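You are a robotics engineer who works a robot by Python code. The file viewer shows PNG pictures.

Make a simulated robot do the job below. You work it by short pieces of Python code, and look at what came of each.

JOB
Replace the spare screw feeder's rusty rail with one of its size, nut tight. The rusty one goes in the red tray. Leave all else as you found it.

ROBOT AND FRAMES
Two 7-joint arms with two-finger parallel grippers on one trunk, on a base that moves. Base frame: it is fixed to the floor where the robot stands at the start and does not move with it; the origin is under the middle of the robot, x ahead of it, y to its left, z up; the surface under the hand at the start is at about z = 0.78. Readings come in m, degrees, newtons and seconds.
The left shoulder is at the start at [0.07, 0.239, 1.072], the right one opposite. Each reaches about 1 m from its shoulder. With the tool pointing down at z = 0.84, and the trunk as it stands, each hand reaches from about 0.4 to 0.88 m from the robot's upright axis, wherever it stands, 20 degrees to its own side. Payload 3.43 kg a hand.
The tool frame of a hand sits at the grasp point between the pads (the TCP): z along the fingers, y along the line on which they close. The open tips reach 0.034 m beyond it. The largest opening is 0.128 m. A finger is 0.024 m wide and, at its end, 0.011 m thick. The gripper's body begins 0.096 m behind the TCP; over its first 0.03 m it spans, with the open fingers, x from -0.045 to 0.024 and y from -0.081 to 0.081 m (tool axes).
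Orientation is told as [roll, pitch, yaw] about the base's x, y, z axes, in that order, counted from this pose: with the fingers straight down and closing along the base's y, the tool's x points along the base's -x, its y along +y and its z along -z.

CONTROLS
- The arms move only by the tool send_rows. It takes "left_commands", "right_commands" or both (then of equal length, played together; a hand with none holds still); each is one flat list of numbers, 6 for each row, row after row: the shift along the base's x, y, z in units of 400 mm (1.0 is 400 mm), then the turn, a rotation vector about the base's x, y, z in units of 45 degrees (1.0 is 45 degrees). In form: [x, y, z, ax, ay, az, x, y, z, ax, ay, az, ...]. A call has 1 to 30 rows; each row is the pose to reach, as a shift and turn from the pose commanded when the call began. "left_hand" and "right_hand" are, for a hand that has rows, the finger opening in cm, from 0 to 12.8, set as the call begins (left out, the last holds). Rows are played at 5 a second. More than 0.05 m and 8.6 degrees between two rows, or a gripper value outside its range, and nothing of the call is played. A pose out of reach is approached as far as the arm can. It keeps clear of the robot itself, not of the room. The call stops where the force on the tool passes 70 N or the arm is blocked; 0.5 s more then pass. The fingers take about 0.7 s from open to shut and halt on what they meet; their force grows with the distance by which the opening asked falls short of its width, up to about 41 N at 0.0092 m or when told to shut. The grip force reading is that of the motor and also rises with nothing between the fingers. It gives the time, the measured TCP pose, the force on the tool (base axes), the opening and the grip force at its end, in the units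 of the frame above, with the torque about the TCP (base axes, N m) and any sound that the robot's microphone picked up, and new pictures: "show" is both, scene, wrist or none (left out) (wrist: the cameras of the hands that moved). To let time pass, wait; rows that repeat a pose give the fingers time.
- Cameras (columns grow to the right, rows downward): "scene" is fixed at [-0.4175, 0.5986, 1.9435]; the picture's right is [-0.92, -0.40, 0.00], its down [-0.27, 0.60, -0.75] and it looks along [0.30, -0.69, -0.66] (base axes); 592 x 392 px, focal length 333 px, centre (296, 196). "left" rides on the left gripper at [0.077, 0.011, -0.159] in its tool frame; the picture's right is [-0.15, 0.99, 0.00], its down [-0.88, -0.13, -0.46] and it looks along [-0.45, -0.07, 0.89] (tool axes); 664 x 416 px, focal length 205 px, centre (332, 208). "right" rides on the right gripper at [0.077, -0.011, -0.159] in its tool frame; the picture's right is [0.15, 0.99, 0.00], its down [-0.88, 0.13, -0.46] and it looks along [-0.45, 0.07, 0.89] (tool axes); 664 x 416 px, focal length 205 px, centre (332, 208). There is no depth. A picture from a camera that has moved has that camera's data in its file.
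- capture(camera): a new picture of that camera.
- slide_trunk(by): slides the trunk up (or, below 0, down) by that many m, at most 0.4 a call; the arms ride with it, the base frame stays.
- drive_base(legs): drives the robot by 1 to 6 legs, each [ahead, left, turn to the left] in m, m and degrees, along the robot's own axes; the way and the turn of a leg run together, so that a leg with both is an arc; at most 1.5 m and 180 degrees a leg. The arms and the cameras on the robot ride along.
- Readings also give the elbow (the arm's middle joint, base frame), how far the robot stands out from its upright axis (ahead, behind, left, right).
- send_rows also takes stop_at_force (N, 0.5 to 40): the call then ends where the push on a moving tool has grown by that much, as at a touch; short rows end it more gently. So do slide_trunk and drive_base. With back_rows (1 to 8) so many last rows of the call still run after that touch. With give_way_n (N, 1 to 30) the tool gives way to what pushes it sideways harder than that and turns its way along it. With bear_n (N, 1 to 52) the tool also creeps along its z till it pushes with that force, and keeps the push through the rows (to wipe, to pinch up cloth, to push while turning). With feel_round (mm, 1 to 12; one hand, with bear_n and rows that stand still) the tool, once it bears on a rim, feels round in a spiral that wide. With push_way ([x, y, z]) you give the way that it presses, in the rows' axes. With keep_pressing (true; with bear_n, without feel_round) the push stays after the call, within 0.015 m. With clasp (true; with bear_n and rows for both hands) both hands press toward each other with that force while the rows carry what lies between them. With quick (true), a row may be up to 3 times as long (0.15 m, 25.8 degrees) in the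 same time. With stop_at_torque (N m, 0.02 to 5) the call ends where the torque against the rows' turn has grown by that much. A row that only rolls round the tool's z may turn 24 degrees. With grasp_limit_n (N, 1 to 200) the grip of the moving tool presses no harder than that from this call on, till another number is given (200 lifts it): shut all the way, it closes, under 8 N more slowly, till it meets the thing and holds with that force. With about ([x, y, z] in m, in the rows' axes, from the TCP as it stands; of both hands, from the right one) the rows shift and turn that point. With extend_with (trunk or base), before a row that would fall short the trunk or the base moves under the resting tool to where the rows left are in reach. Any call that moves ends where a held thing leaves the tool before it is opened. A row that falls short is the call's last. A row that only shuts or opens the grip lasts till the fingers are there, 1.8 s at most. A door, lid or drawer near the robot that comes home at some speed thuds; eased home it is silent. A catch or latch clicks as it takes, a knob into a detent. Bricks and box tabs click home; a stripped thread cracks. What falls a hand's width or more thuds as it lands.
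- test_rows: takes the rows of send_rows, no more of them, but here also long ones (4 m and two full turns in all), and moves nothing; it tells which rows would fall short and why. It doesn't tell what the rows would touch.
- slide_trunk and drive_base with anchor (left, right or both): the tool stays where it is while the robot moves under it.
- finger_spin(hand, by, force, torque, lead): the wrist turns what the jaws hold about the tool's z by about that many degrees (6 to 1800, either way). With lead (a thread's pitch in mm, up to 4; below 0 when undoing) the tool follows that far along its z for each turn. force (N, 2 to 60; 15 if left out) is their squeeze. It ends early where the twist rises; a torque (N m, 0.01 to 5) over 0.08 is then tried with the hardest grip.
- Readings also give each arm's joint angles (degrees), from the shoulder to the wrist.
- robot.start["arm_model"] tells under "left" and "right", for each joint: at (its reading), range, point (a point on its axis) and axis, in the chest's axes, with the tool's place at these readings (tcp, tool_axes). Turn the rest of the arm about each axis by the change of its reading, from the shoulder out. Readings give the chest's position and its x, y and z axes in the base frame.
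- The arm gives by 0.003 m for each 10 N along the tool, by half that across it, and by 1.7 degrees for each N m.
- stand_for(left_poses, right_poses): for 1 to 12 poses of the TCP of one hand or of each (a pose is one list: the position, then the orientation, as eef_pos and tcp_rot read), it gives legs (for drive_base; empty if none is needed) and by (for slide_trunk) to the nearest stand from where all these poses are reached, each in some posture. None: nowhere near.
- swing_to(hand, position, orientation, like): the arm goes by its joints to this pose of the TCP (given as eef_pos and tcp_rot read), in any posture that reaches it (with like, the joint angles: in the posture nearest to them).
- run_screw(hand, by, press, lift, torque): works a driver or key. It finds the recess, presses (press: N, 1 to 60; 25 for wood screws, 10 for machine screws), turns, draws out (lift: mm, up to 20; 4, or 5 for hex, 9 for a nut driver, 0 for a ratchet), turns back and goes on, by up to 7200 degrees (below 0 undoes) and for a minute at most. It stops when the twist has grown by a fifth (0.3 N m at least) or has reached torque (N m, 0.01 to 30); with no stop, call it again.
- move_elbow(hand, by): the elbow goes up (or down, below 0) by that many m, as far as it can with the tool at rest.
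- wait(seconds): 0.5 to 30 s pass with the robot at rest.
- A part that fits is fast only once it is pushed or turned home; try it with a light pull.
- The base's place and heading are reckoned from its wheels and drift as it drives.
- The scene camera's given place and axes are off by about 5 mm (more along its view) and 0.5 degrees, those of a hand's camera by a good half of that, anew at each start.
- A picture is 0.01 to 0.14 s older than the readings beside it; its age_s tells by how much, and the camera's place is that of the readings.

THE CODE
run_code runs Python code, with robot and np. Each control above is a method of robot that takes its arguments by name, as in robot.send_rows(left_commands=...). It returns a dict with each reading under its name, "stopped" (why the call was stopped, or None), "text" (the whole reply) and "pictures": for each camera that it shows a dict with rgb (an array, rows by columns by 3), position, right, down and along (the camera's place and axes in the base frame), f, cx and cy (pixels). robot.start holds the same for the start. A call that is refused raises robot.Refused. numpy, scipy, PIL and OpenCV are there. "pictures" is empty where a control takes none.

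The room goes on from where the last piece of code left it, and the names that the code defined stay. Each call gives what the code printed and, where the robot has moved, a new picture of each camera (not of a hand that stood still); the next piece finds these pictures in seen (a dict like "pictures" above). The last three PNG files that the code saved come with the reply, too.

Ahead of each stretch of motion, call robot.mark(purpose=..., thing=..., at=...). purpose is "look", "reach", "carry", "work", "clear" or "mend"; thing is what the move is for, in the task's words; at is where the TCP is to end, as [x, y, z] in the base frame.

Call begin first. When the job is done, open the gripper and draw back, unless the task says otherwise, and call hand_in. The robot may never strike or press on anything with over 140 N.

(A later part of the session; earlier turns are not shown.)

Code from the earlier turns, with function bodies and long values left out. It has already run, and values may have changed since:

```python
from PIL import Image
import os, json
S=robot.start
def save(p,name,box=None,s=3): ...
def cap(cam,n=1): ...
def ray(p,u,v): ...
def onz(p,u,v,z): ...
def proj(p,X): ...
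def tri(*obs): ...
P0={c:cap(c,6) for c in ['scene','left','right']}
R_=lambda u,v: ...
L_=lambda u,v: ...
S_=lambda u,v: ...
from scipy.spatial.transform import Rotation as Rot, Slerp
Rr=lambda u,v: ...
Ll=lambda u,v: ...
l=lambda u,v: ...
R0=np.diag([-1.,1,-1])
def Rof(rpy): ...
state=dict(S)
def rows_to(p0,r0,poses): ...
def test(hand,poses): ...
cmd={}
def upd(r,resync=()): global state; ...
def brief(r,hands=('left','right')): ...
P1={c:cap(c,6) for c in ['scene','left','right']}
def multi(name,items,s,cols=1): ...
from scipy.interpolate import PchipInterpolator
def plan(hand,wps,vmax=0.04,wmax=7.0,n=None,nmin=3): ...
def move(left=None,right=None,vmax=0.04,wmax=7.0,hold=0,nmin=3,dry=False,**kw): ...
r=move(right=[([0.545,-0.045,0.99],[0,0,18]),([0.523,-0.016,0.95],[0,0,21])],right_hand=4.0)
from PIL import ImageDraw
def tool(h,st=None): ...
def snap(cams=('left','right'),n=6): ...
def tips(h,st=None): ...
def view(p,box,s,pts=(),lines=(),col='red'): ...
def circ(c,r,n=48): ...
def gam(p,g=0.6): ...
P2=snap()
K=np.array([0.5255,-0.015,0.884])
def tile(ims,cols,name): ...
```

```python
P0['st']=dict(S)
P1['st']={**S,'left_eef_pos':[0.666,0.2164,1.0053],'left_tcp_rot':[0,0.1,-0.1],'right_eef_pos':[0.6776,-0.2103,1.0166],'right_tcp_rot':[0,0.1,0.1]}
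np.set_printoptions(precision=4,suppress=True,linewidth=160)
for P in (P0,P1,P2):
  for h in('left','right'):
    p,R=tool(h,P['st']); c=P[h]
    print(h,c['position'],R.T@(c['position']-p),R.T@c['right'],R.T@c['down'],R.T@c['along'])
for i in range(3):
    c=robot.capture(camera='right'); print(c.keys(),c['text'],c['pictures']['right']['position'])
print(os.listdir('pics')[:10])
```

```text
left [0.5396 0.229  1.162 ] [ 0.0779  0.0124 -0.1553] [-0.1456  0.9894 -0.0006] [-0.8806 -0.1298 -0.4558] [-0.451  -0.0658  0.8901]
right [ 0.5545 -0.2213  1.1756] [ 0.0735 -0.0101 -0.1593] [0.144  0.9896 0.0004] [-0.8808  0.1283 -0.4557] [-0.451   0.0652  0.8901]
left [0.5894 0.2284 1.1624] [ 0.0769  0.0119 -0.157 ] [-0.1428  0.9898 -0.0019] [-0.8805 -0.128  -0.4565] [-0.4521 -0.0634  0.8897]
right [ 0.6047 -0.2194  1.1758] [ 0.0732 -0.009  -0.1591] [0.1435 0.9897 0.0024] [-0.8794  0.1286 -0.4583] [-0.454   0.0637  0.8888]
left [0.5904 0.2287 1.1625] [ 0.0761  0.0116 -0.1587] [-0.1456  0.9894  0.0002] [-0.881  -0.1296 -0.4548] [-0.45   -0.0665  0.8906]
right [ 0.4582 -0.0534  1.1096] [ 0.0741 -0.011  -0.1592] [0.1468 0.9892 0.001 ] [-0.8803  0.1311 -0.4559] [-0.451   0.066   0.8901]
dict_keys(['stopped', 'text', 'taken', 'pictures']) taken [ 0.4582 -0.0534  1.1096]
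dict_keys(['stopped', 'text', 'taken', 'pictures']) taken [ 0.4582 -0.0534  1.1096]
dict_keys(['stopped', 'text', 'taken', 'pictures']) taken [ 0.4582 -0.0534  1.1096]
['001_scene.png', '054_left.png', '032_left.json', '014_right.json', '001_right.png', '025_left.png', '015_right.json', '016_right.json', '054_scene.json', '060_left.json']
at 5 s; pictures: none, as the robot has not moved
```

```python
from scipy.optimize import least_squares
from scipy.ndimage import map_coordinates, gaussian_filter1d
def orth(M):
    U,_,Vt=np.linalg.svd(M);return U@Vt
NOM={'left':(np.array([0.077,0.0115,-0.158]),orth(np.array([[-0.1456,0.9893,0],[-0.8813,-0.1297,-0.4545],[-0.4496,-0.0662,0.8908]]).T)),
     'right':(np.array([0.0736,-0.010,-0.159]),orth(np.array([[0.1456,0.9893,0],[-0.8813,0.1297,-0.4545],[-0.4496,0.0662,0.8908]]).T))}
class Par:
    def __init__(s): s.v={};s.m={};s.sd={}
    def add(s,k,m,sd):
        m=np.atleast_1d(np.array(m,float)); s.v[k]=m.copy();s.m[k]=m.copy();s.sd[k]=np.broadcast_to(np.array(sd,float),m.shape).copy()
    def solve(s,fun,keys=None):
        keys=keys or list(s.v); sz=np.cumsum([0]+[len(s.v[k]) for k in keys])
        m=np.concatenate([s.m[k] for k in keys]);sd=np.concatenate([s.sd[k] for k in keys])
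        def put(z):
            x=m+z*sd
            for i,k in enumerate(keys): s.v[k]=x[sz[i]:sz[i+1]]
        def f(z):
            put(z); r=fun(); r=np.sign(r)*np.sqrt(4*np.log1p(r*r/4)); return np.r_[r,z]
        o=least_squares(f,(np.concatenate([s.v[k] for k in keys])-m)/sd,method='lm',max_nfev=4000,xtol=1e-5,ftol=1e-5); put(o.x)
        e=np.sqrt(np.diag(np.linalg.inv(o.jac.T@o.jac)))*sd
        s.e={k:e[sz[i]:sz[i+1]] for i,k in enumerate(keys)}; return o
B=Par()
for h in('left','right'):
    B.add('H'+h,np.zeros(6),[.003]*3+[.35]*3)   # true camera in tool
    B.add('G'+h,np.zeros(3),.0015)               # true tool in pseudo tool
B.add('offL',np.zeros(3),.003)
B.add('tip',[0.011,0.034],[.001,.0007])
shots={}
def addshot(name,P,h,sd=0.0005):
    c=P[h];Rc=orth(np.array([c['right'],c['down'],c['along']]).T)
    Rt=Rc@NOM[h][1].T;pt=c['position']-Rt@NOM[h][0]
    shots[name]=dict(h=h,p=pt,R=Rt,img=c,w=P['st'][h+'_width'],read=np.array(P['st'][h+'_eef_pos']))
    B.add('N'+name,np.zeros(6),[sd]*3+[.05]*3)
rv=lambda a:Rot.from_rotvec(np.radians(a)).as_matrix()
def toolp(name):
    s=shots[name];n=B.v['N'+name];R=rv(n[3:])@s['R']
    return s['p']+n[:3]+R@B.v['G'+s['h']]+(B.v['offL'] if s['h']=='left' else 0),R
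def camp(name):
    s=shots[name];p,R=toolp(name);H=B.v['H'+s['h']];Rc=R@rv(H[3:])@NOM[s['h']][1]
    return dict(rgb=s['img']['rgb'],position=p+R@(NOM[s['h']][0]+H[:3]),right=Rc[:,0],down=Rc[:,1],along=Rc[:,2],f=205.2,cx=332.,cy=208.)
for i,P in enumerate((P0,P1,P2)):
    for h in('left','right'): addshot(h[0].upper()+str(i),P,h,0.0015 if i==0 else 0.0005)
# fingertip picks: (camera shot, tool shot, sx, sy, u, v)
TIP=[('R0','R0',1,-1,240+403/14,160+152/14),('R0','R0',-1,-1,240+400/14,160+468/14),('R0','R0',1,1,380+278/14,175+200/14),('R0','R0',-1,1,380+188/14,175+483/14),
('L2','L2',1,-1,240+403/14,175+210/14),('L2','L2',-1,-1,240+490/14,175+485/14),('L2','L2',1,1,380+228/14,160+175/14),('L2','L2',-1,1,380+230/14,160+472/14),
('R2','R2',1,-1,290+297/12,130+570/12),('R2','R2',1,1,290+797/12,130+643/12),
('L2','R2',1,-1,20+415/9,10+580/9),('L2','R2',-1,-1,20+611/9,10+778/9)]
def res_tip(C):
    out=[]
    for c,t,sx,sy,u,v in TIP:
        p,R=toolp(t);X=p+R@np.array([sx*B.v['tip'][0],sy*shots[t]['w']/2,B.v['tip'][1]])
        out+=list((proj(C[c],X)-[u,v])/0.35)
    return np.array(out)
B.add('F',[0.4985,-0.0005,21.0],[.02,.02,5])
B.add('Fd',[0.062,0.847,0.061,0.067,0.920,0.012,0.131,0.182,0.927,0.064],.01)
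def Fw(a,b,z):
    x,y,t=B.v['F'];t=np.radians(t);return np.array([x+a*np.cos(t)-b*np.sin(t),y+a*np.sin(t)+b*np.cos(t),z])
def fedges():
    W,zd,a1,a2,zw,g,a3,a4,zb,Wb=B.v['Fd'];E={}
    E['deckfront']=(Fw(0,-W,zd),Fw(0,W,zd));E['bf']=(Fw(a3,-Wb,zb),Fw(a3,Wb,zb));E['bb']=(Fw(a4,-Wb,zb),Fw(a4,Wb,zb))
    for n,s in(('+',1),('-',-1)):
        E['deck'+n]=(Fw(0,s*W,zd),Fw(a1,s*W,zd));E['bs'+n]=(Fw(a3,s*Wb,zb),Fw(a4,s*Wb,zb))
        E['wf'+n]=(Fw(a1,s*g,zw),Fw(a1,s*W,zw));E['wb'+n]=(Fw(a2,s*g,zw),Fw(a2,s*W,zw))
        E['wv'+n]=(Fw(a1,s*W,zd),Fw(a1,s*W,zw));E['gvf'+n]=(Fw(a1,s*g,zd),Fw(a1,s*g,zw));E['gvb'+n]=(Fw(a2,s*g,zd),Fw(a2,s*g,zw))
        E['wd'+n]=(Fw(a1,s*g,zd),Fw(a1,s*W,zd))
    return E
CP=[('R0','deckfront',1,R_(818,122)),('R0','deckfront',0,R_(238,262)),('R0','bf',1,R_(1027,793)),('R0','bb',1,R_(958,998)),('R0','bf',0,R_(393,908)),('R0','bb',0,R_(375,1100)),
('R0','wf+',1,R_(1098,437)),('R0','wf+',0,R_(812,498)),('R0','wf-',0,R_(684,527)),('R0','wf-',1,R_(416,583)),
('L0','deckfront',1,L_(548,110)),('L0','bf',1,L_(808,733)),('L0','bf',0,L_(370,1003)),('L0','bb',0,L_(543,1167)),('L0','wf+',1,L_(553,403)),('L0','wf+',0,L_(368,543)),('L0','wf-',0,L_(283,603)),('L0','wf-',1,L_(117,727)),
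('L2','deckfront',1,(0,20+1360/9,10+76/9)),('L2','wf+',1,(0,20+1338/9,10+470/9)),('L2','wf+',0,(0,20+1037/9,10+730/9)),('L2','wb+',0,(0,20+1080/9,10+778/9)),('L2','wf-',0,(0,20+900/9,10+843/9)),('L2','wb-',0,(0,20+946/9,10+890/9)),('L2','wf-',1,(0,20+642/9,10+1060/9)),
('R2','deckfront',0,(0,290+170/12,130+196/12)),('R2','wd-',0,(0,290+545/12,130+806/12)),('R2','wf-',0,(0,290+563/12,130+1140/12))]
def cams(): return {k:camp(k) for k in shots}
def f0():
    C=cams();E=fedges()
    return np.r_[res_tip(C),np.concatenate([(proj(C[c],E[e][i])-o[1:])/0.5 for c,e,i,o in CP])]
o=B.solve(f0);print(f0().round(1))
for k in B.v: print(k,B.v[k],B.e[k])
BOX={'R0':(410,50,610,250),'L0':(100,50,300,250),'R1':(430,10,630,210),'L1':(85,15,285,215),'R2':(250,100,450,300),'L2':(85,15,285,215)}
tile([view(camp(k),b,3.9,(),fedges().values()) for k,b in BOX.items() if k!='L1' and k!='L0'],2,'a.png')
```

```text
[ 0.1  0.6  0.2 -0.7 -0.2  0.2 -0.2  0.7  0.2  0.1 -0.2  0.3  0.1 -0.5 -0.   0.1  1.7  0.2 -1.9 -1.1  0.3 -0.3 -0.6  0.1 -0.3  0.1  0.2 -0.5  0.2 -0.9 -0.3
  0.1  0.2  0.4 -0.2 -0.2  0.2  0.5  0.9  0.2 -0.4 -0.1 -0.2  0.  -0.5  0.4  0.1  0.4 -0.2  0.3  0.2 -0.3  0.7 -0.1 -0.5 -0.3 -0.3  0.4  0.3 -0.6  0.1  0.2
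 -0.1  0.2 -0.3 -0.5 -0.1  0.1  0.5 -0.3  0.  -0.   0.3  0.4 -1.9 -0.2  0.6  0.   0.3 -0.1]
Hleft [ 0.0028 -0.0001 -0.0015  0.1759 -0.0538  0.0103] [0.0008 0.0008 0.0009 0.1974 0.2256 0.1394]
Gleft [ 0.0004 -0.0005 -0.0001] [0.0014 0.0014 0.0014]
Hright [ 0.0015 -0.0029  0.0036  0.0573  0.4342  0.058 ] [0.0008 0.0008 0.0009 0.1943 0.215  0.1376]
Gright [-0.0002  0.      0.0002] [0.0013 0.0013 0.0014]
offL [-0.0015 -0.0021  0.0003] [0.0019 0.002  0.0021]
tip [0.0114 0.0339] [0.0001 0.0007]
NL0 [ 0.0006 -0.0012  0.0007 -0.0066 -0.0003  0.0011] [0.0006 0.0009 0.001  0.0494 0.0494 0.0489]
NR0 [-0.0011  0.0009  0.0009  0.0033  0.0062  0.0008] [0.0009 0.0011 0.0012 0.0495 0.0496 0.0493]
NL1 [0. 0. 0. 0. 0. 0.] [0.0005 0.0005 0.0005 0.05   0.05   0.05  ]
NR1 [0. 0. 0. 0. 0. 0.] [0.0005 0.0005 0.0005 0.05   0.05   0.05  ]
NL2 [-0.0001  0.0001 -0.0001  0.0049 -0.0021 -0.0063] [0.0005 0.0005 0.0005 0.0493 0.0493 0.0487]
NR2 [ 0.0002 -0.     -0.0001 -0.0033  0.0001  0.0056] [0.0005 0.0005 0.0005 0.0498 0.0498 0.0498]
F [ 0.492  -0.0069 20.7625] [0.0014 0.0014 0.1614]
Fd [0.0617 0.8488 0.0608 0.0666 0.9214 0.0119 0.1305 0.1814 0.9275 0.0635] [0.0004 0.0017 0.0005 0.0006 0.0016 0.0002 0.0008 0.001  0.0017 0.0004]
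at 5 s; pictures: a.png
```

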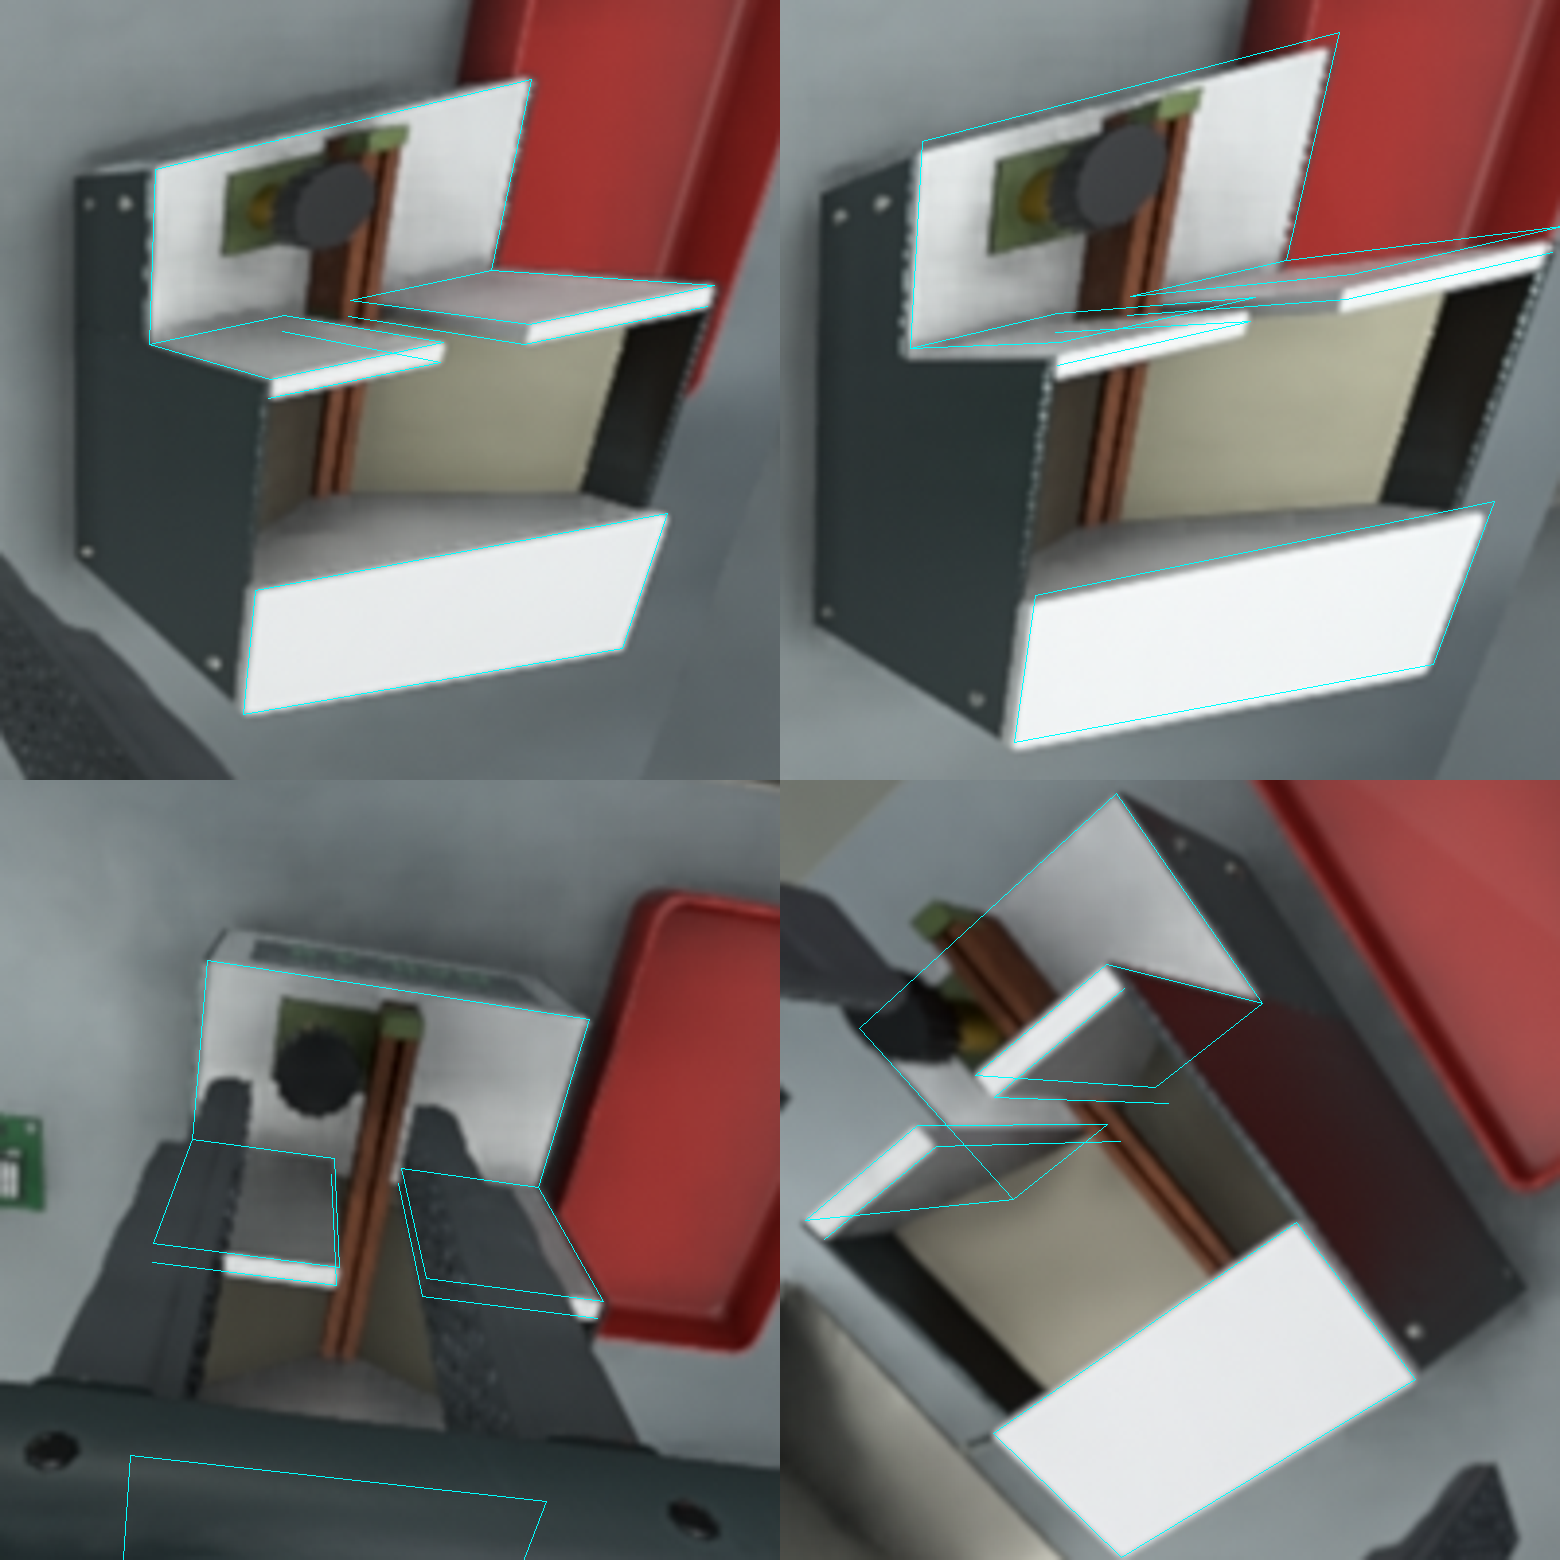

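```python
for k in shots: B.sd['N'+k][:3]=0.0015 if k[1]=='0' else 0.001; B.sd['N'+k][3:]=0.08
q=lambda u,v:(0,430+(u-780)/3.9,10+v/3.9)
CP+=[('R1','deckfront',1,q(1329,47)),('R1','deckfront',0,q(922,151)),('R1','bf',1,q(1485,511)),('R1','bf',0,q(1032,602)),('R1','bb',0,q(1012,749)),('R1','bb',1,q(1428,671)),('R1','wf+',1,q(1553,240)),('R1','wb+',0,q(1340,314)),('R1','wb-',1,q(1055,380)),('R1','wb-',0,q(1246,335))]
q=lambda u,v:(0,85+(u-780)/3.9,15+(v-780)/3.9)
CP+=[('L2','bf',1,q(1297,1222)),('L2','bf',0,q(993,1434)),('L2','bb',0,q(1122,1557)),('L2','bb',1,q(1416,1380))]
CP+=[('L1',)+c[1:] for c in CP if c[0]=='L2']
import cv2
print(cv2.phaseCorrelate(P1['left']['rgb'][120:215,130:290].mean(2),P2['left']['rgb'][120:215,130:290].mean(2)))
q=lambda u,v:(0,250+u/3.9,100+(v-780)/3.9)
CP+=[('R2','deckfront',1,q(589,1019)),('R2','wb+',1,q(600,1321)),('R2','wd+',1,q(539,1188))]
o=B.solve(f0);print(f0().round(1))
for k in B.v: print(k,B.v[k],B.e[k])
C=cams()
def Fl(X):
    x,y,t=B.v['F'];t=np.radians(t);d=np.array(X)[:2]-[x,y];return np.array([d@[np.cos(t),np.sin(t)],d@[-np.sin(t),np.cos(t)],X[2]])
K,e=tri((C['R0'],)+R_(515,316)[1:],(C['L0'],)+L_(218,425)[1:],(C['R1'],475+42.7,20+35.3),(C['L1'],90+22.8,30+45.5),(C['R2'],290+493/12,130+560/12))
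print('knob',K,Fl(K),e)
X,e=tri((C['R1'],475+57.4,20+16.7),(C['L1'],90+34.8,30+21.4),(C['R2'],290+760/12,130+405/12));print('endblock top',Fl(X),e)
X,e=tri((C['R1'],475+12.0,20+31.0),(C['R2'],290+388/12,130+312/12));print('tab corner',Fl(X),e)
print('tool R2',toolp('R2')[0],'cmd',cmd['right'][0],'read',shots['R2']['read'])
Ls=[circ(K,0.0118),circ(K-[0,0,0.012],0.0118),circ([K[0],K[1],B.v['Fd'][1]+.003],0.007)]
tile([view(gam(C['R1']),(475,20,555,100),9.5,(),Ls),view(gam(C['L1']),(90,30,170,110),9.5,(),Ls),view(gam(C['R2']),(295,135,375,215),9.5,(),Ls),view(gam(C['R0']),(455,65,535,145),9.5,(),Ls)],2,'a.png')
```

```text
((-0.3400298991761872, -0.1627868847905347), 0.9077997724627552)
[ 0.2  0.5  0.1 -0.8 -0.2  0.3 -0.2  0.8  0.2 -0.  -0.2  0.2  0.1 -0.4 -0.   0.2  1.8  0.1 -1.8 -1.   0.4 -0.2 -0.7  0.1 -1.1  0.1  0.1 -0.6  0.1 -1.1 -0.4
  0.   0.2  0.3 -0.2 -0.1  0.1  0.7  1.2  0.3 -0.2 -0.   0.3  0.1 -0.4  0.4  0.2  0.2 -0.2  0.3  0.2 -0.3  0.6  0.  -0.6 -0.3 -0.4  0.5  0.3 -0.6  0.3  0.1
 -0.2  0.1 -0.3 -0.6  0.1  0.3  0.3 -0.3  0.2  0.3  0.2  0.3 -1.4 -0.2  0.8  0.3  0.7  0.5  1.4 -0.2 -1.   0.6  0.9  0.1  0.1  0.5  0.1 -0.2 -0.7  0.3 -0.2
  0.2 -0.  -0.6 -0.2 -1.2 -0.4 -0.3 -0.1  0.1  0.  -0.4  0.   0.4 -0.1 -0.5  0.  -0.2 -0.1  0.3 -0.3 -0.6  0.1  0.4  0.2 -0.3  0.1  0.3 -0.1  0.3  0.1  0.3
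 -0.  -0.5  0.   0.3  0.  -0.4  0.4  0.  -1.  -0.3 -0.2 -0.1]
Hleft [ 0.0025 -0.0001 -0.0016  0.1763  0.0138 -0.027 ] [0.0007 0.0007 0.0009 0.1666 0.1923 0.1255]
Gleft [ 0.0001 -0.0005 -0.0001] [0.0014 0.0014 0.0014]
Hright [ 0.0012 -0.0033  0.0035 -0.0134  0.5336 -0.012 ] [0.0006 0.0007 0.0008 0.1627 0.1778 0.1237]
Gright [-0.0002 -0.0004  0.0001] [0.0013 0.0013 0.0014]
offL [-0.0006 -0.0021  0.0003] [0.0019 0.002  0.002 ]
tip [0.0114 0.0339] [0.0001 0.0007]
NL0 [ 0.0005 -0.001   0.0006 -0.0152  0.0002  0.0025] [0.0007 0.0008 0.0009 0.0773 0.0763 0.0734]
NR0 [ 0.0002  0.0014  0.0004 -0.0124 -0.0032 -0.0124] [0.0008 0.0009 0.0009 0.0759 0.0757 0.0728]
NL1 [-0.      0.      0.0001 -0.0045  0.0064 -0.0013] [0.0007 0.0007 0.0008 0.0759 0.0748 0.0712]
NR1 [-0.0011 -0.0006  0.0003  0.0205  0.0249  0.0318] [0.0007 0.0008 0.0008 0.0753 0.0752 0.0721]
NL2 [-0.0003  0.0002 -0.0003  0.0123 -0.0088 -0.0045] [0.0007 0.0007 0.0008 0.0758 0.0748 0.0705]
NR2 [ 0.0011  0.0003 -0.0006 -0.0081  0.0013  0.009 ] [0.0008 0.0008 0.0008 0.0785 0.0785 0.0767]
F [ 0.4929 -0.0068 20.8086] [0.0015 0.0014 0.1313]
Fd [0.0617 0.8482 0.061  0.0671 0.9213 0.012  0.1308 0.1817 0.9271 0.0636] [0.0003 0.0018 0.0004 0.0004 0.0017 0.0002 0.0006 0.0007 0.0017 0.0003]
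knob [ 0.5211 -0.0216  0.8848] [ 0.0211 -0.0239  0.8848] [array([-0.4,  0.5]), array([0.9, 0.5]), array([ 0.1, -0.5]), array([-1.3, -0.4]), array([ 0.6, -0.2])]
endblock top [ 0.0065 -0.0002  0.8708] [array([-0.3,  0.2]), array([-0.2,  0.3]), array([ 0.5, -0.1])]
tab corner [ 0.0078 -0.0373  0.8513] [array([-0.1, -0.2]), array([0.1, 0.2])]
tool R2 [ 0.5245 -0.0172  0.95  ] cmd [ 0.523 -0.016  0.95 ] read [ 0.523  -0.0161  0.9503]
at 5 s; pictures: a.png
```

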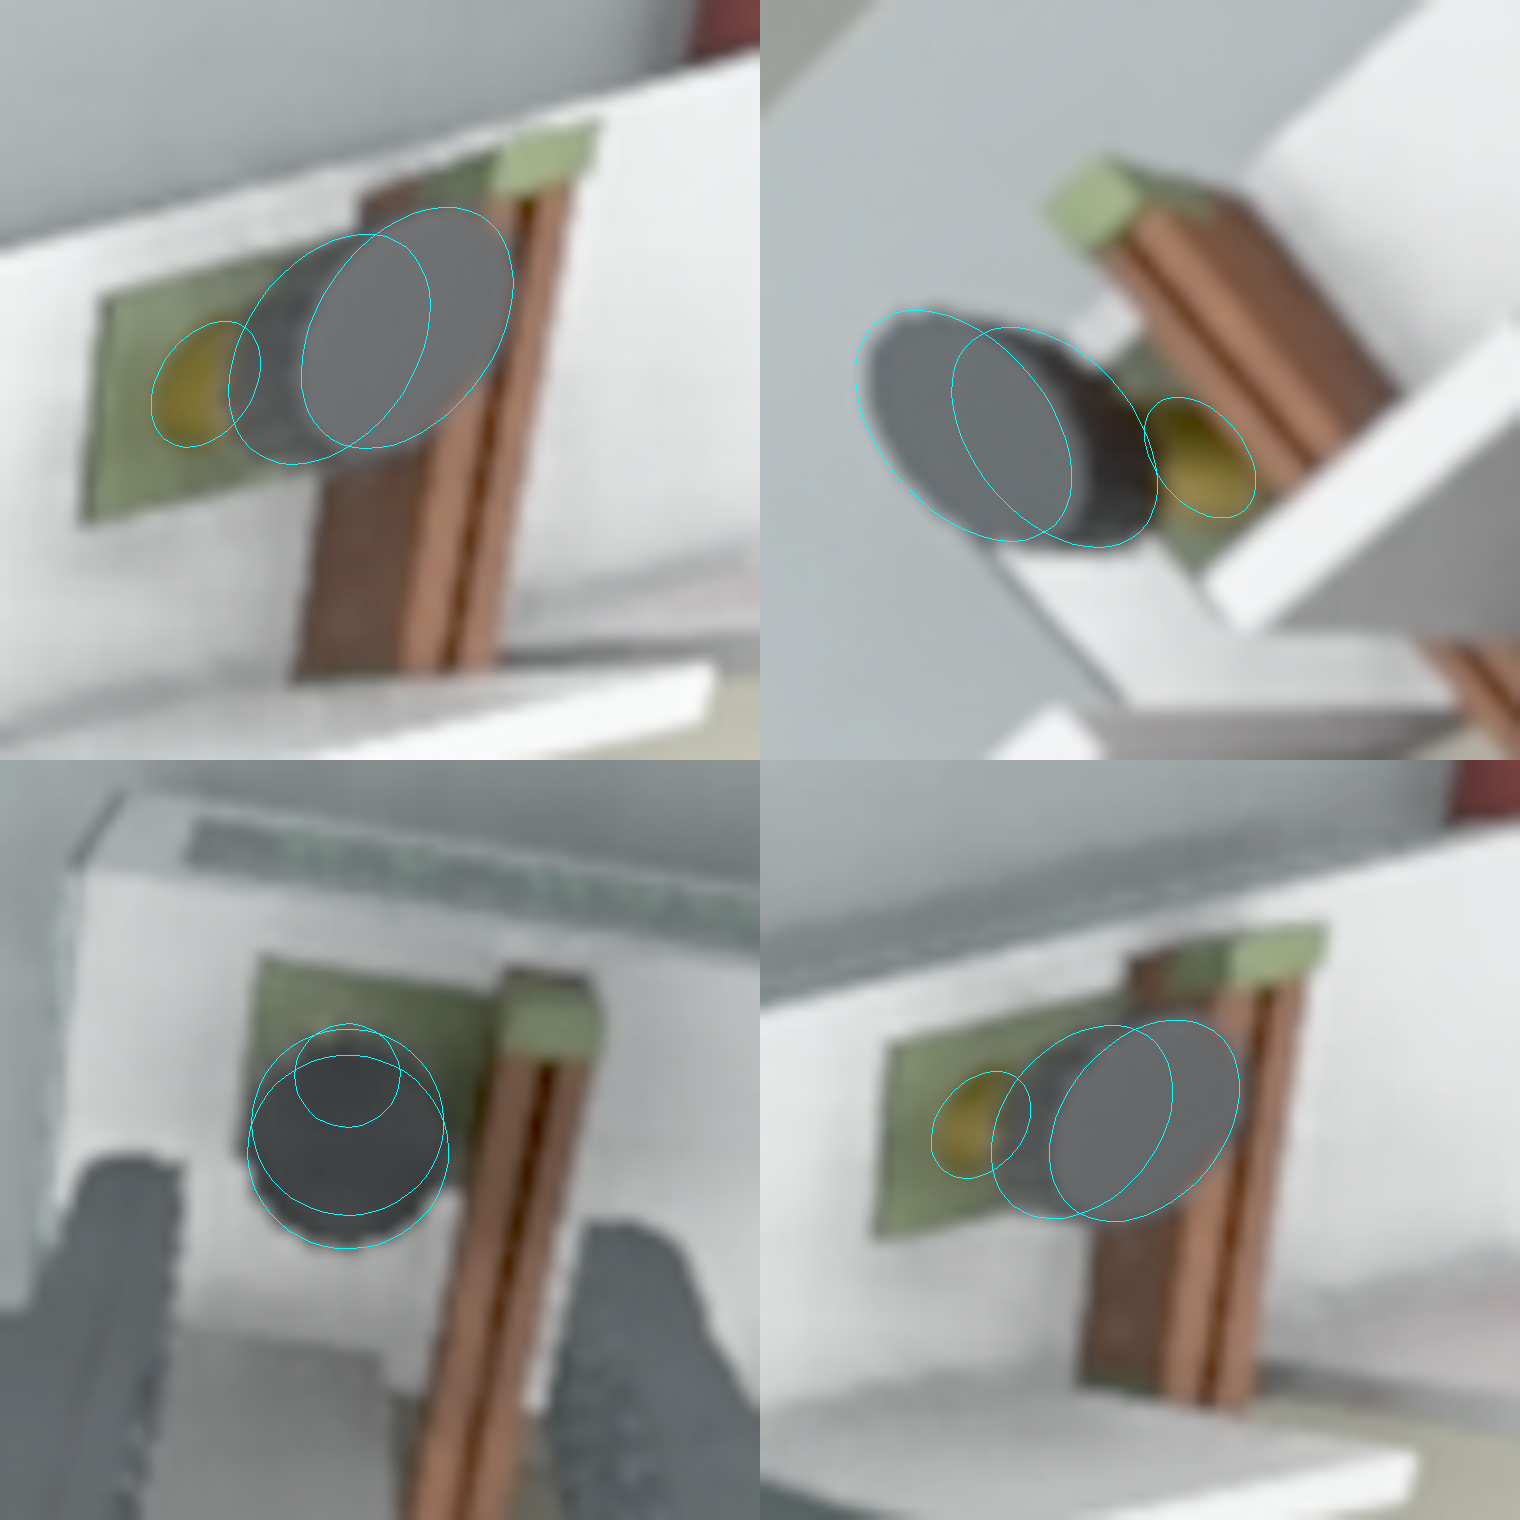

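```python
def intool(name,u,v,axis,val,tname=None):
    o,d=ray(camp(name),u,v);p,R=toolp(tname or name);o=R.T@(o-p);d=R.T@d
    return o+d*(val-o[axis])/d[axis]
for u,v in [(165,590),(100,750),(10,765),(925,690),(1010,880),(1095,900),(1200,1080)]:
    print(intool('R2',290+u/12,130+v/12,0,0.011),intool('R2',290+u/12,130+v/12,0,0.007))
for u,v in [(155,1142),(108,1260),(55,1372),(503,1178),(570,1300),(637,1440)]:
    print(intool('R2',250+u/3.9,100+(v-780)/3.9,0,0.011),intool('R2',250+u/3.9,100+(v-780)/3.9,0,0.007))
p,R=toolp('R2')
Ls=[[p+R@np.array([sx*0.012,0.01975+t,z]) for sx,t in [(1,0),(1,0.02),(-1,0.02),(-1,0),(1,0)]] for z in (0.0,-0.013)]
view(gam(camp('L2')),(0,0,140,110),10,(),Ls).save('a.png')
```

```text
[ 0.011  -0.0299  0.0258] [ 0.007  -0.031   0.0372]
[ 0.011  -0.0302 -0.0067] [ 0.007  -0.0313  0.0026]
[ 0.011  -0.0353 -0.011 ] [ 0.007  -0.0366 -0.002 ]
[0.011  0.03   0.0272] [0.007  0.0327 0.0387]
[ 0.011   0.0302 -0.008 ] [0.007  0.0329 0.0013]
[ 0.011   0.0357 -0.0094] [ 0.007   0.0388 -0.0002]
[ 0.011   0.0366 -0.0329] [ 0.007   0.0398 -0.0252]
[ 0.011  -0.0364 -0.0096] [ 0.007  -0.0378 -0.0004]
[ 0.011  -0.035  -0.0545] [ 0.007  -0.0364 -0.0482]
[ 0.011  -0.0352 -0.0802] [ 0.007  -0.0366 -0.0755]
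[ 0.011  0.035 -0.004] [0.007  0.038  0.0055]
[ 0.011   0.0362 -0.0495] [ 0.007   0.0393 -0.0428]
[ 0.011   0.0357 -0.0805] [ 0.007   0.0388 -0.0758]
at 5 s; pictures: a.png
```

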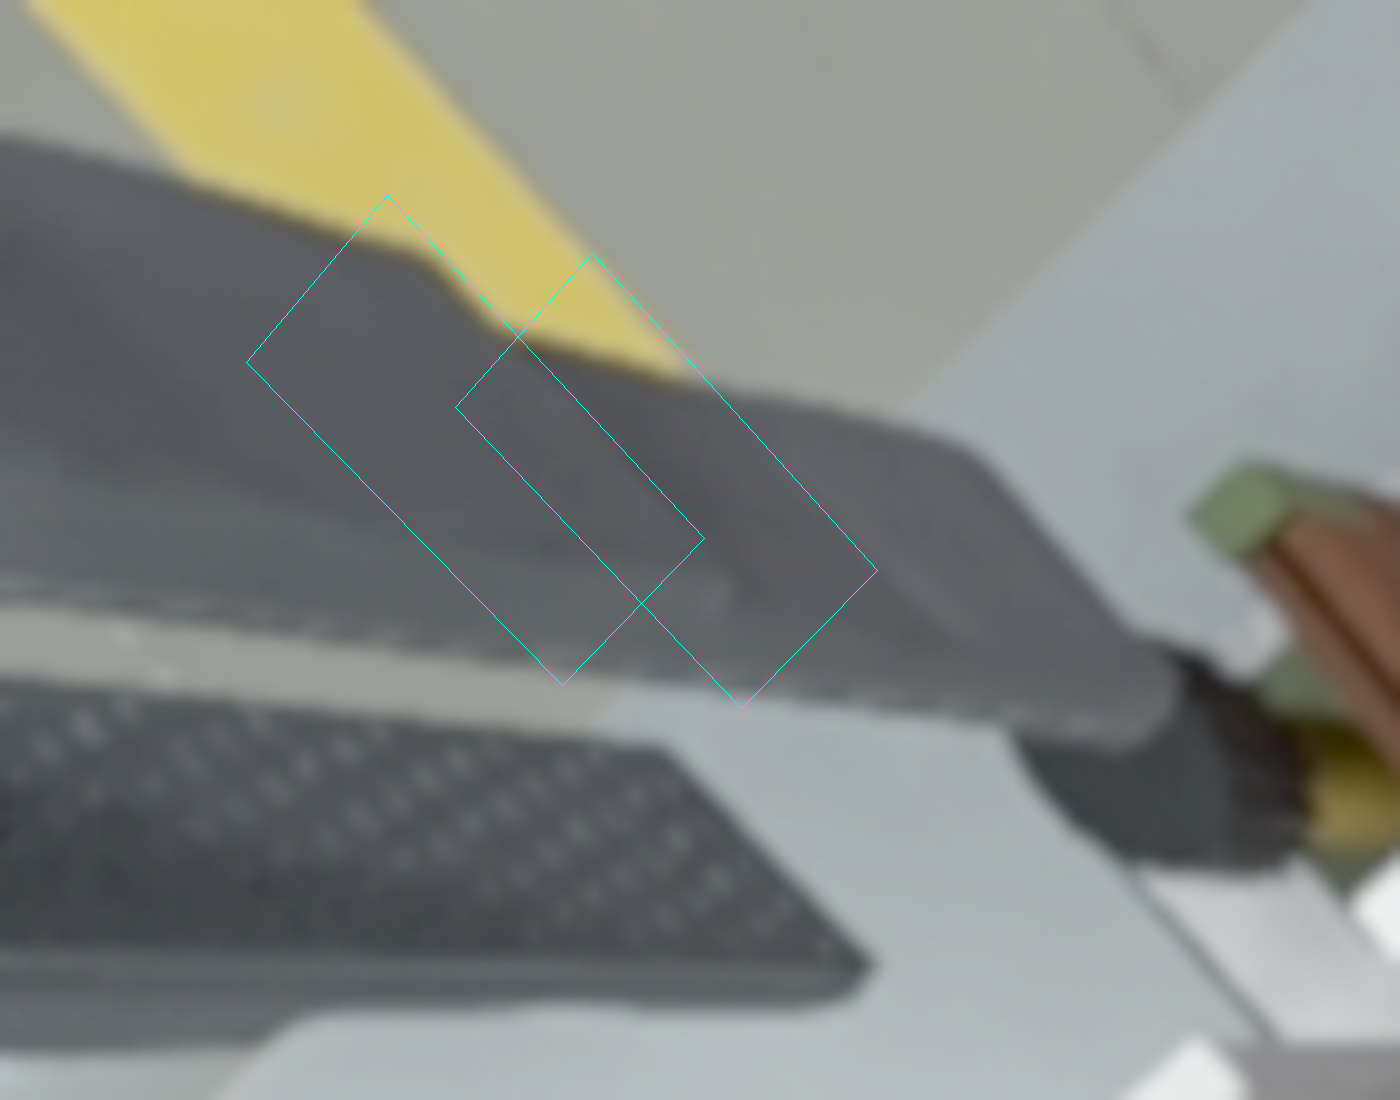

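```python
robot.mark(purpose='reach',thing="screw feeder's nut",at=[0.5194,-0.0206,0.9088])
r=move(right=[([0.5194,-0.0206,0.932],[0,0,-30]),([0.5194,-0.0206,0.9088],[0,0,-69])],right_hand=3.2,stop_at_force=8,wmax=8)
print(r['text'])
P3=snap()
addshot('R3',P3,'right',0.001);addshot('L3',P3,'left',0.001)
print(toolp('R3')[0])
p,R=toolp('R3');Kt=p+R@[0,0,0.0248]
Ls=[circ(Kt,0.0115)]
tile([view(gam(camp('R3')),(295,155,375,235),9.5,[Kt],Ls+list(fedges().values())),view(gam(camp('L3')),(90,30,170,110),9.5,[Kt],Ls+list(fedges().values()))],2,'a.png')
```

```text
t 8.1 stopped: None
  right [0.5184, -0.0208, 0.9098] [-0.1, -0.2, -68.9] F [0.5, 0.6, 0.5] T [-0.01, 0.01, 0.03] w 0.0314 g 0.0 q [105.7, 20.1, -95.6, 117.9, -77.3, 83.3, -14.8]
time_s: 8.1
left_eef_pos: [0.6662, 0.217, 1.0037]
left_tcp_rot: [0.0, 0.1, 0.0]
left_ft_force: [0.6, 0.9, -0.1]
left_ft_torque: [0.02, -0.01, 0.0]
left_width: 0.1279
left_grasp_force: 0.1
left_joint angles: [91.8, 35.7, -65.5, 95.2, 94.0, -115.3, 60.7]
left_elbow: [0.4858, 0.4629, 1.0963]
right_eef_pos: [0.5184, -0.0208, 0.9098]
right_tcp_rot: [-0.1, -0.2, -68.9]
right_ft_force: [0.5, 0.6, 0.5]
right_ft_torque: [-0.01, 0.01, 0.03]
right_width: 0.0314
right_grasp_force: 0.0
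right_joint angles: [105.7, 20.1, -95.6, 117.9, -77.3, 83.3, -14.8]
right_elbow: [0.5192, -0.3533, 1.1804]
right joints allow a turn about the tool's z of: [230.0, -160.0]
trunk travel left (down, up): [-0.553, 0.387]
robot x, y, heading: [0.0494, 0.0012, -0.1]
stands out: [0.672, 0.299, 0.55, 0.419]
chest position: [0.0545, 0.0008, 1.0719]
chest axes: [[1.0, 0.0, -0.0045], [0.0, 1.0, -0.0007], [0.0045, 0.0007, 1.0]]
[ 0.5195 -0.0176  0.9111]
at 8 s; pictures: scene, right, a.png
```

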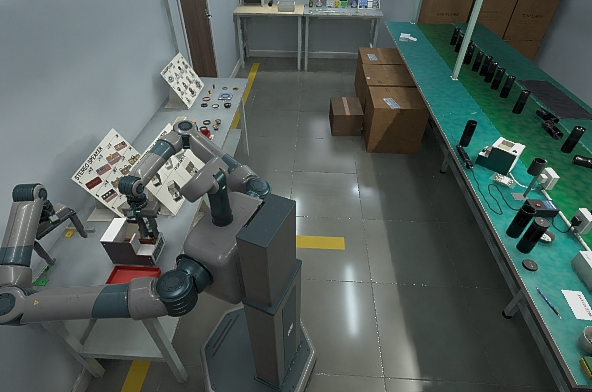

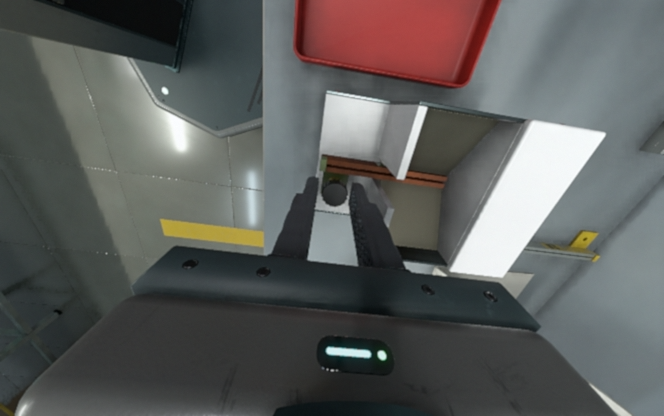

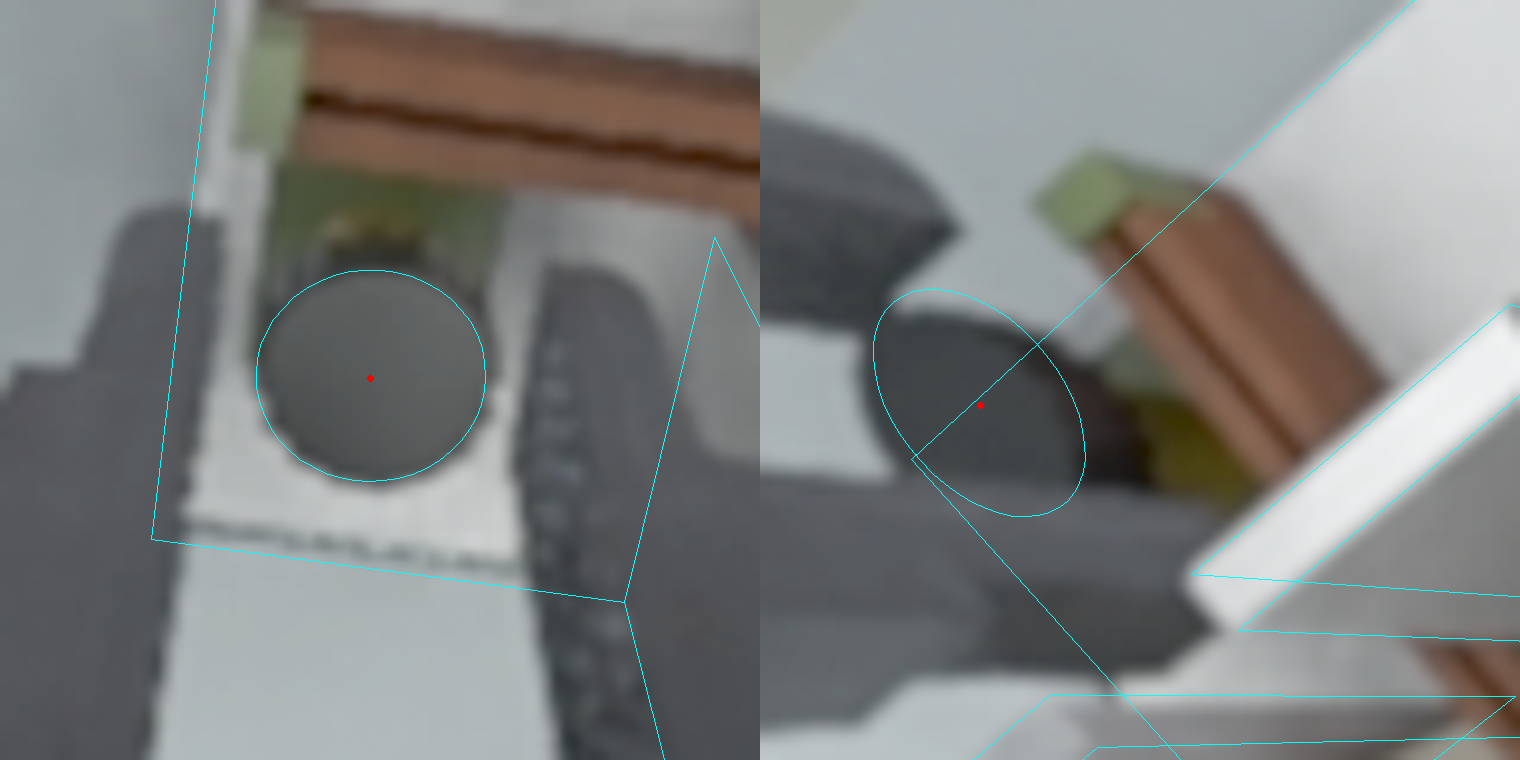

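```python
NUT0=cmd['right'][0].copy()
robot.mark(purpose='work',thing="screw feeder's nut",at=[0.5194,-0.0206,0.913])
r=upd(robot.finger_spin(hand='right',by=-720,force=20,torque=0.6,lead=-0.7))
print(r['text'])
P4=snap()
addshot('R4',P4,'right',0.001);addshot('L4',P4,'left',0.001)
p,R=toolp('R4');Kt=p+R@[0,0,0.0248]
tile([view(gam(camp('R4')),(295,155,375,235),9.5,[Kt],[circ(Kt,0.0115)]),view(gam(camp('L4')),(90,30,170,110),9.5,[],[circ(K,0.0115)])],2,'a.png')
```

```text
time_s: 42.1
left_eef_pos: [0.666, 0.217, 1.0039]
left_tcp_rot: [0.0, 0.1, -0.1]
left_ft_force: [-0.1, -0.3, -0.3]
left_mean force: [0.29, 0.36, 0.52]
left_ft_torque: [0.03, 0.0, -0.03]
left_width: 0.1279
left_grasp_force: 0.1
left_joint angles: [91.8, 35.7, -65.5, 95.2, 94.0, -115.3, 60.8]
left_elbow: [0.4858, 0.4629, 1.0963]
right_eef_pos: [0.5202, -0.0197, 0.9126]
right_tcp_rot: [0.1, -0.6, -69.1]
right_ft_force: [-0.8, 0.3, 0.5]
right_mean force: [-0.43, -0.65, -2.0]
right_ft_torque: [-0.01, 0.0, 0.0]
right_width: 0.0387
right_grasp_force: 0.0
right_joint angles: [92.4, 19.3, -79.7, 117.6, -83.3, 99.4, -12.0]
right_elbow: [0.5324, -0.3507, 1.0947]
trunk travel left (down, up): [-0.553, 0.387]
robot x, y, heading: [0.0494, 0.0012, -0.1]
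stands out: [0.672, 0.299, 0.551, 0.416]
chest position: [0.0544, 0.0009, 1.072]
chest axes: [[1.0, 0.0, -0.0044], [0.0, 1.0, -0.0007], [0.0044, 0.0007, 1.0]]
fingers rolled: -720.0
strokes: 6
at 42 s; pictures: scene, right, a.png
```

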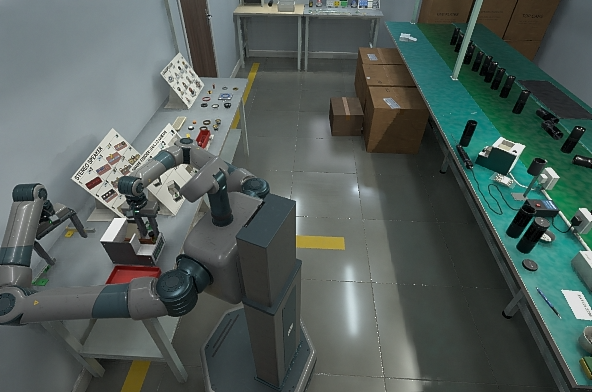

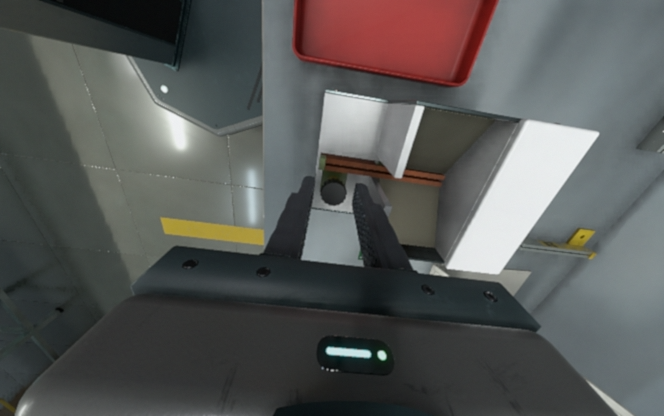

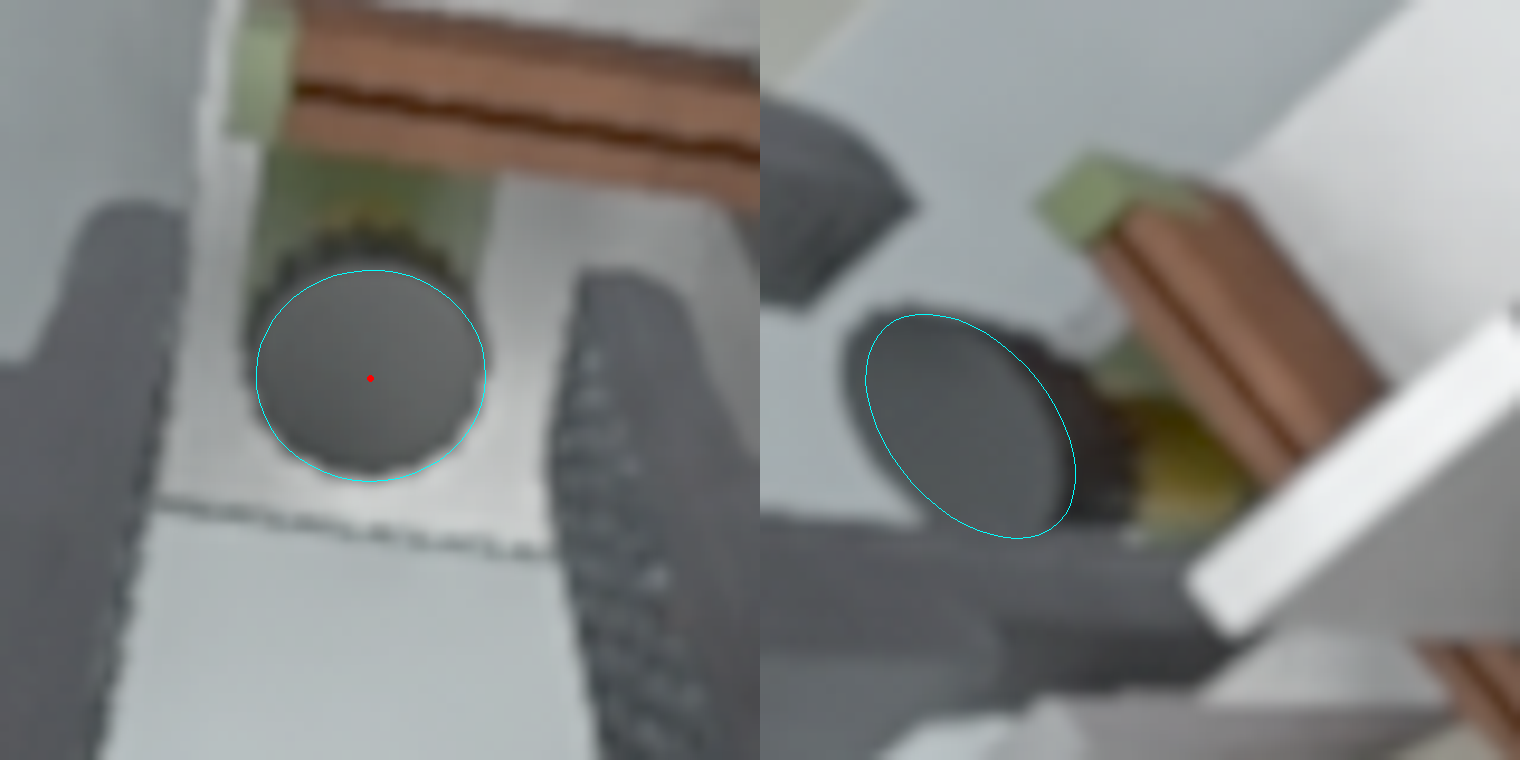

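```python
robot.mark(purpose='work',thing="screw feeder's nut",at=[0.5194,-0.0206,0.918])
r=upd(robot.finger_spin(hand='right',by=-1800,force=15,lead=-1.0))
print(r['text'])
P5=snap()
addshot('R5',P5,'right',0.001);addshot('L5',P5,'left',0.001)
p,R=toolp('R5');Kt=p+R@[0,0,0.0248]
tile([view(gam(camp('R5')),(295,155,375,235),9.5,[Kt],[circ(Kt,0.0115)]),view(gam(camp('L5')),(80,30,160,110),9.5,[],[circ(K,0.0115)])],2,'a.png')
```

```text
time_s: 81.5
left_eef_pos: [0.6662, 0.217, 1.0037]
left_tcp_rot: [0.0, 0.1, -0.1]
left_ft_force: [-0.1, -0.1, -0.3]
left_ft_torque: [0.02, 0.01, 0.01]
left_width: 0.1279
left_grasp_force: 0.1
left_joint angles: [92.5, 35.5, -65.3, 94.7, 94.4, -115.8, 60.7]
left_elbow: [0.4853, 0.4634, 1.0983]
right_eef_pos: [0.5203, -0.0195, 0.9187]
right_tcp_rot: [-0.3, 0.0, 71.2]
right_ft_force: [-0.3, -0.3, -0.2]
right_ft_torque: [-0.01, -0.02, 0.02]
right_width: 0.0246
right_grasp_force: 12.1
right_joint angles: [93.1, 19.5, -78.2, 117.3, -82.0, 100.1, -152.4]
right_elbow: [0.5333, -0.3501, 1.093]
trunk travel left (down, up): [-0.545, 0.395]
robot x, y, heading: [0.0494, 0.0012, -0.1]
stands out: [0.672, 0.299, 0.549, 0.419]
chest position: [0.0548, 0.0008, 1.065]
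chest axes: [[1.0, 0.0, -0.0045], [0.0, 1.0, -0.0007], [0.0045, 0.0007, 1.0]]
fingers rolled: -860.0
strokes: 6
stopped: it has come off its thread and is still held
at 82 s; pictures: scene, right, a.png
```

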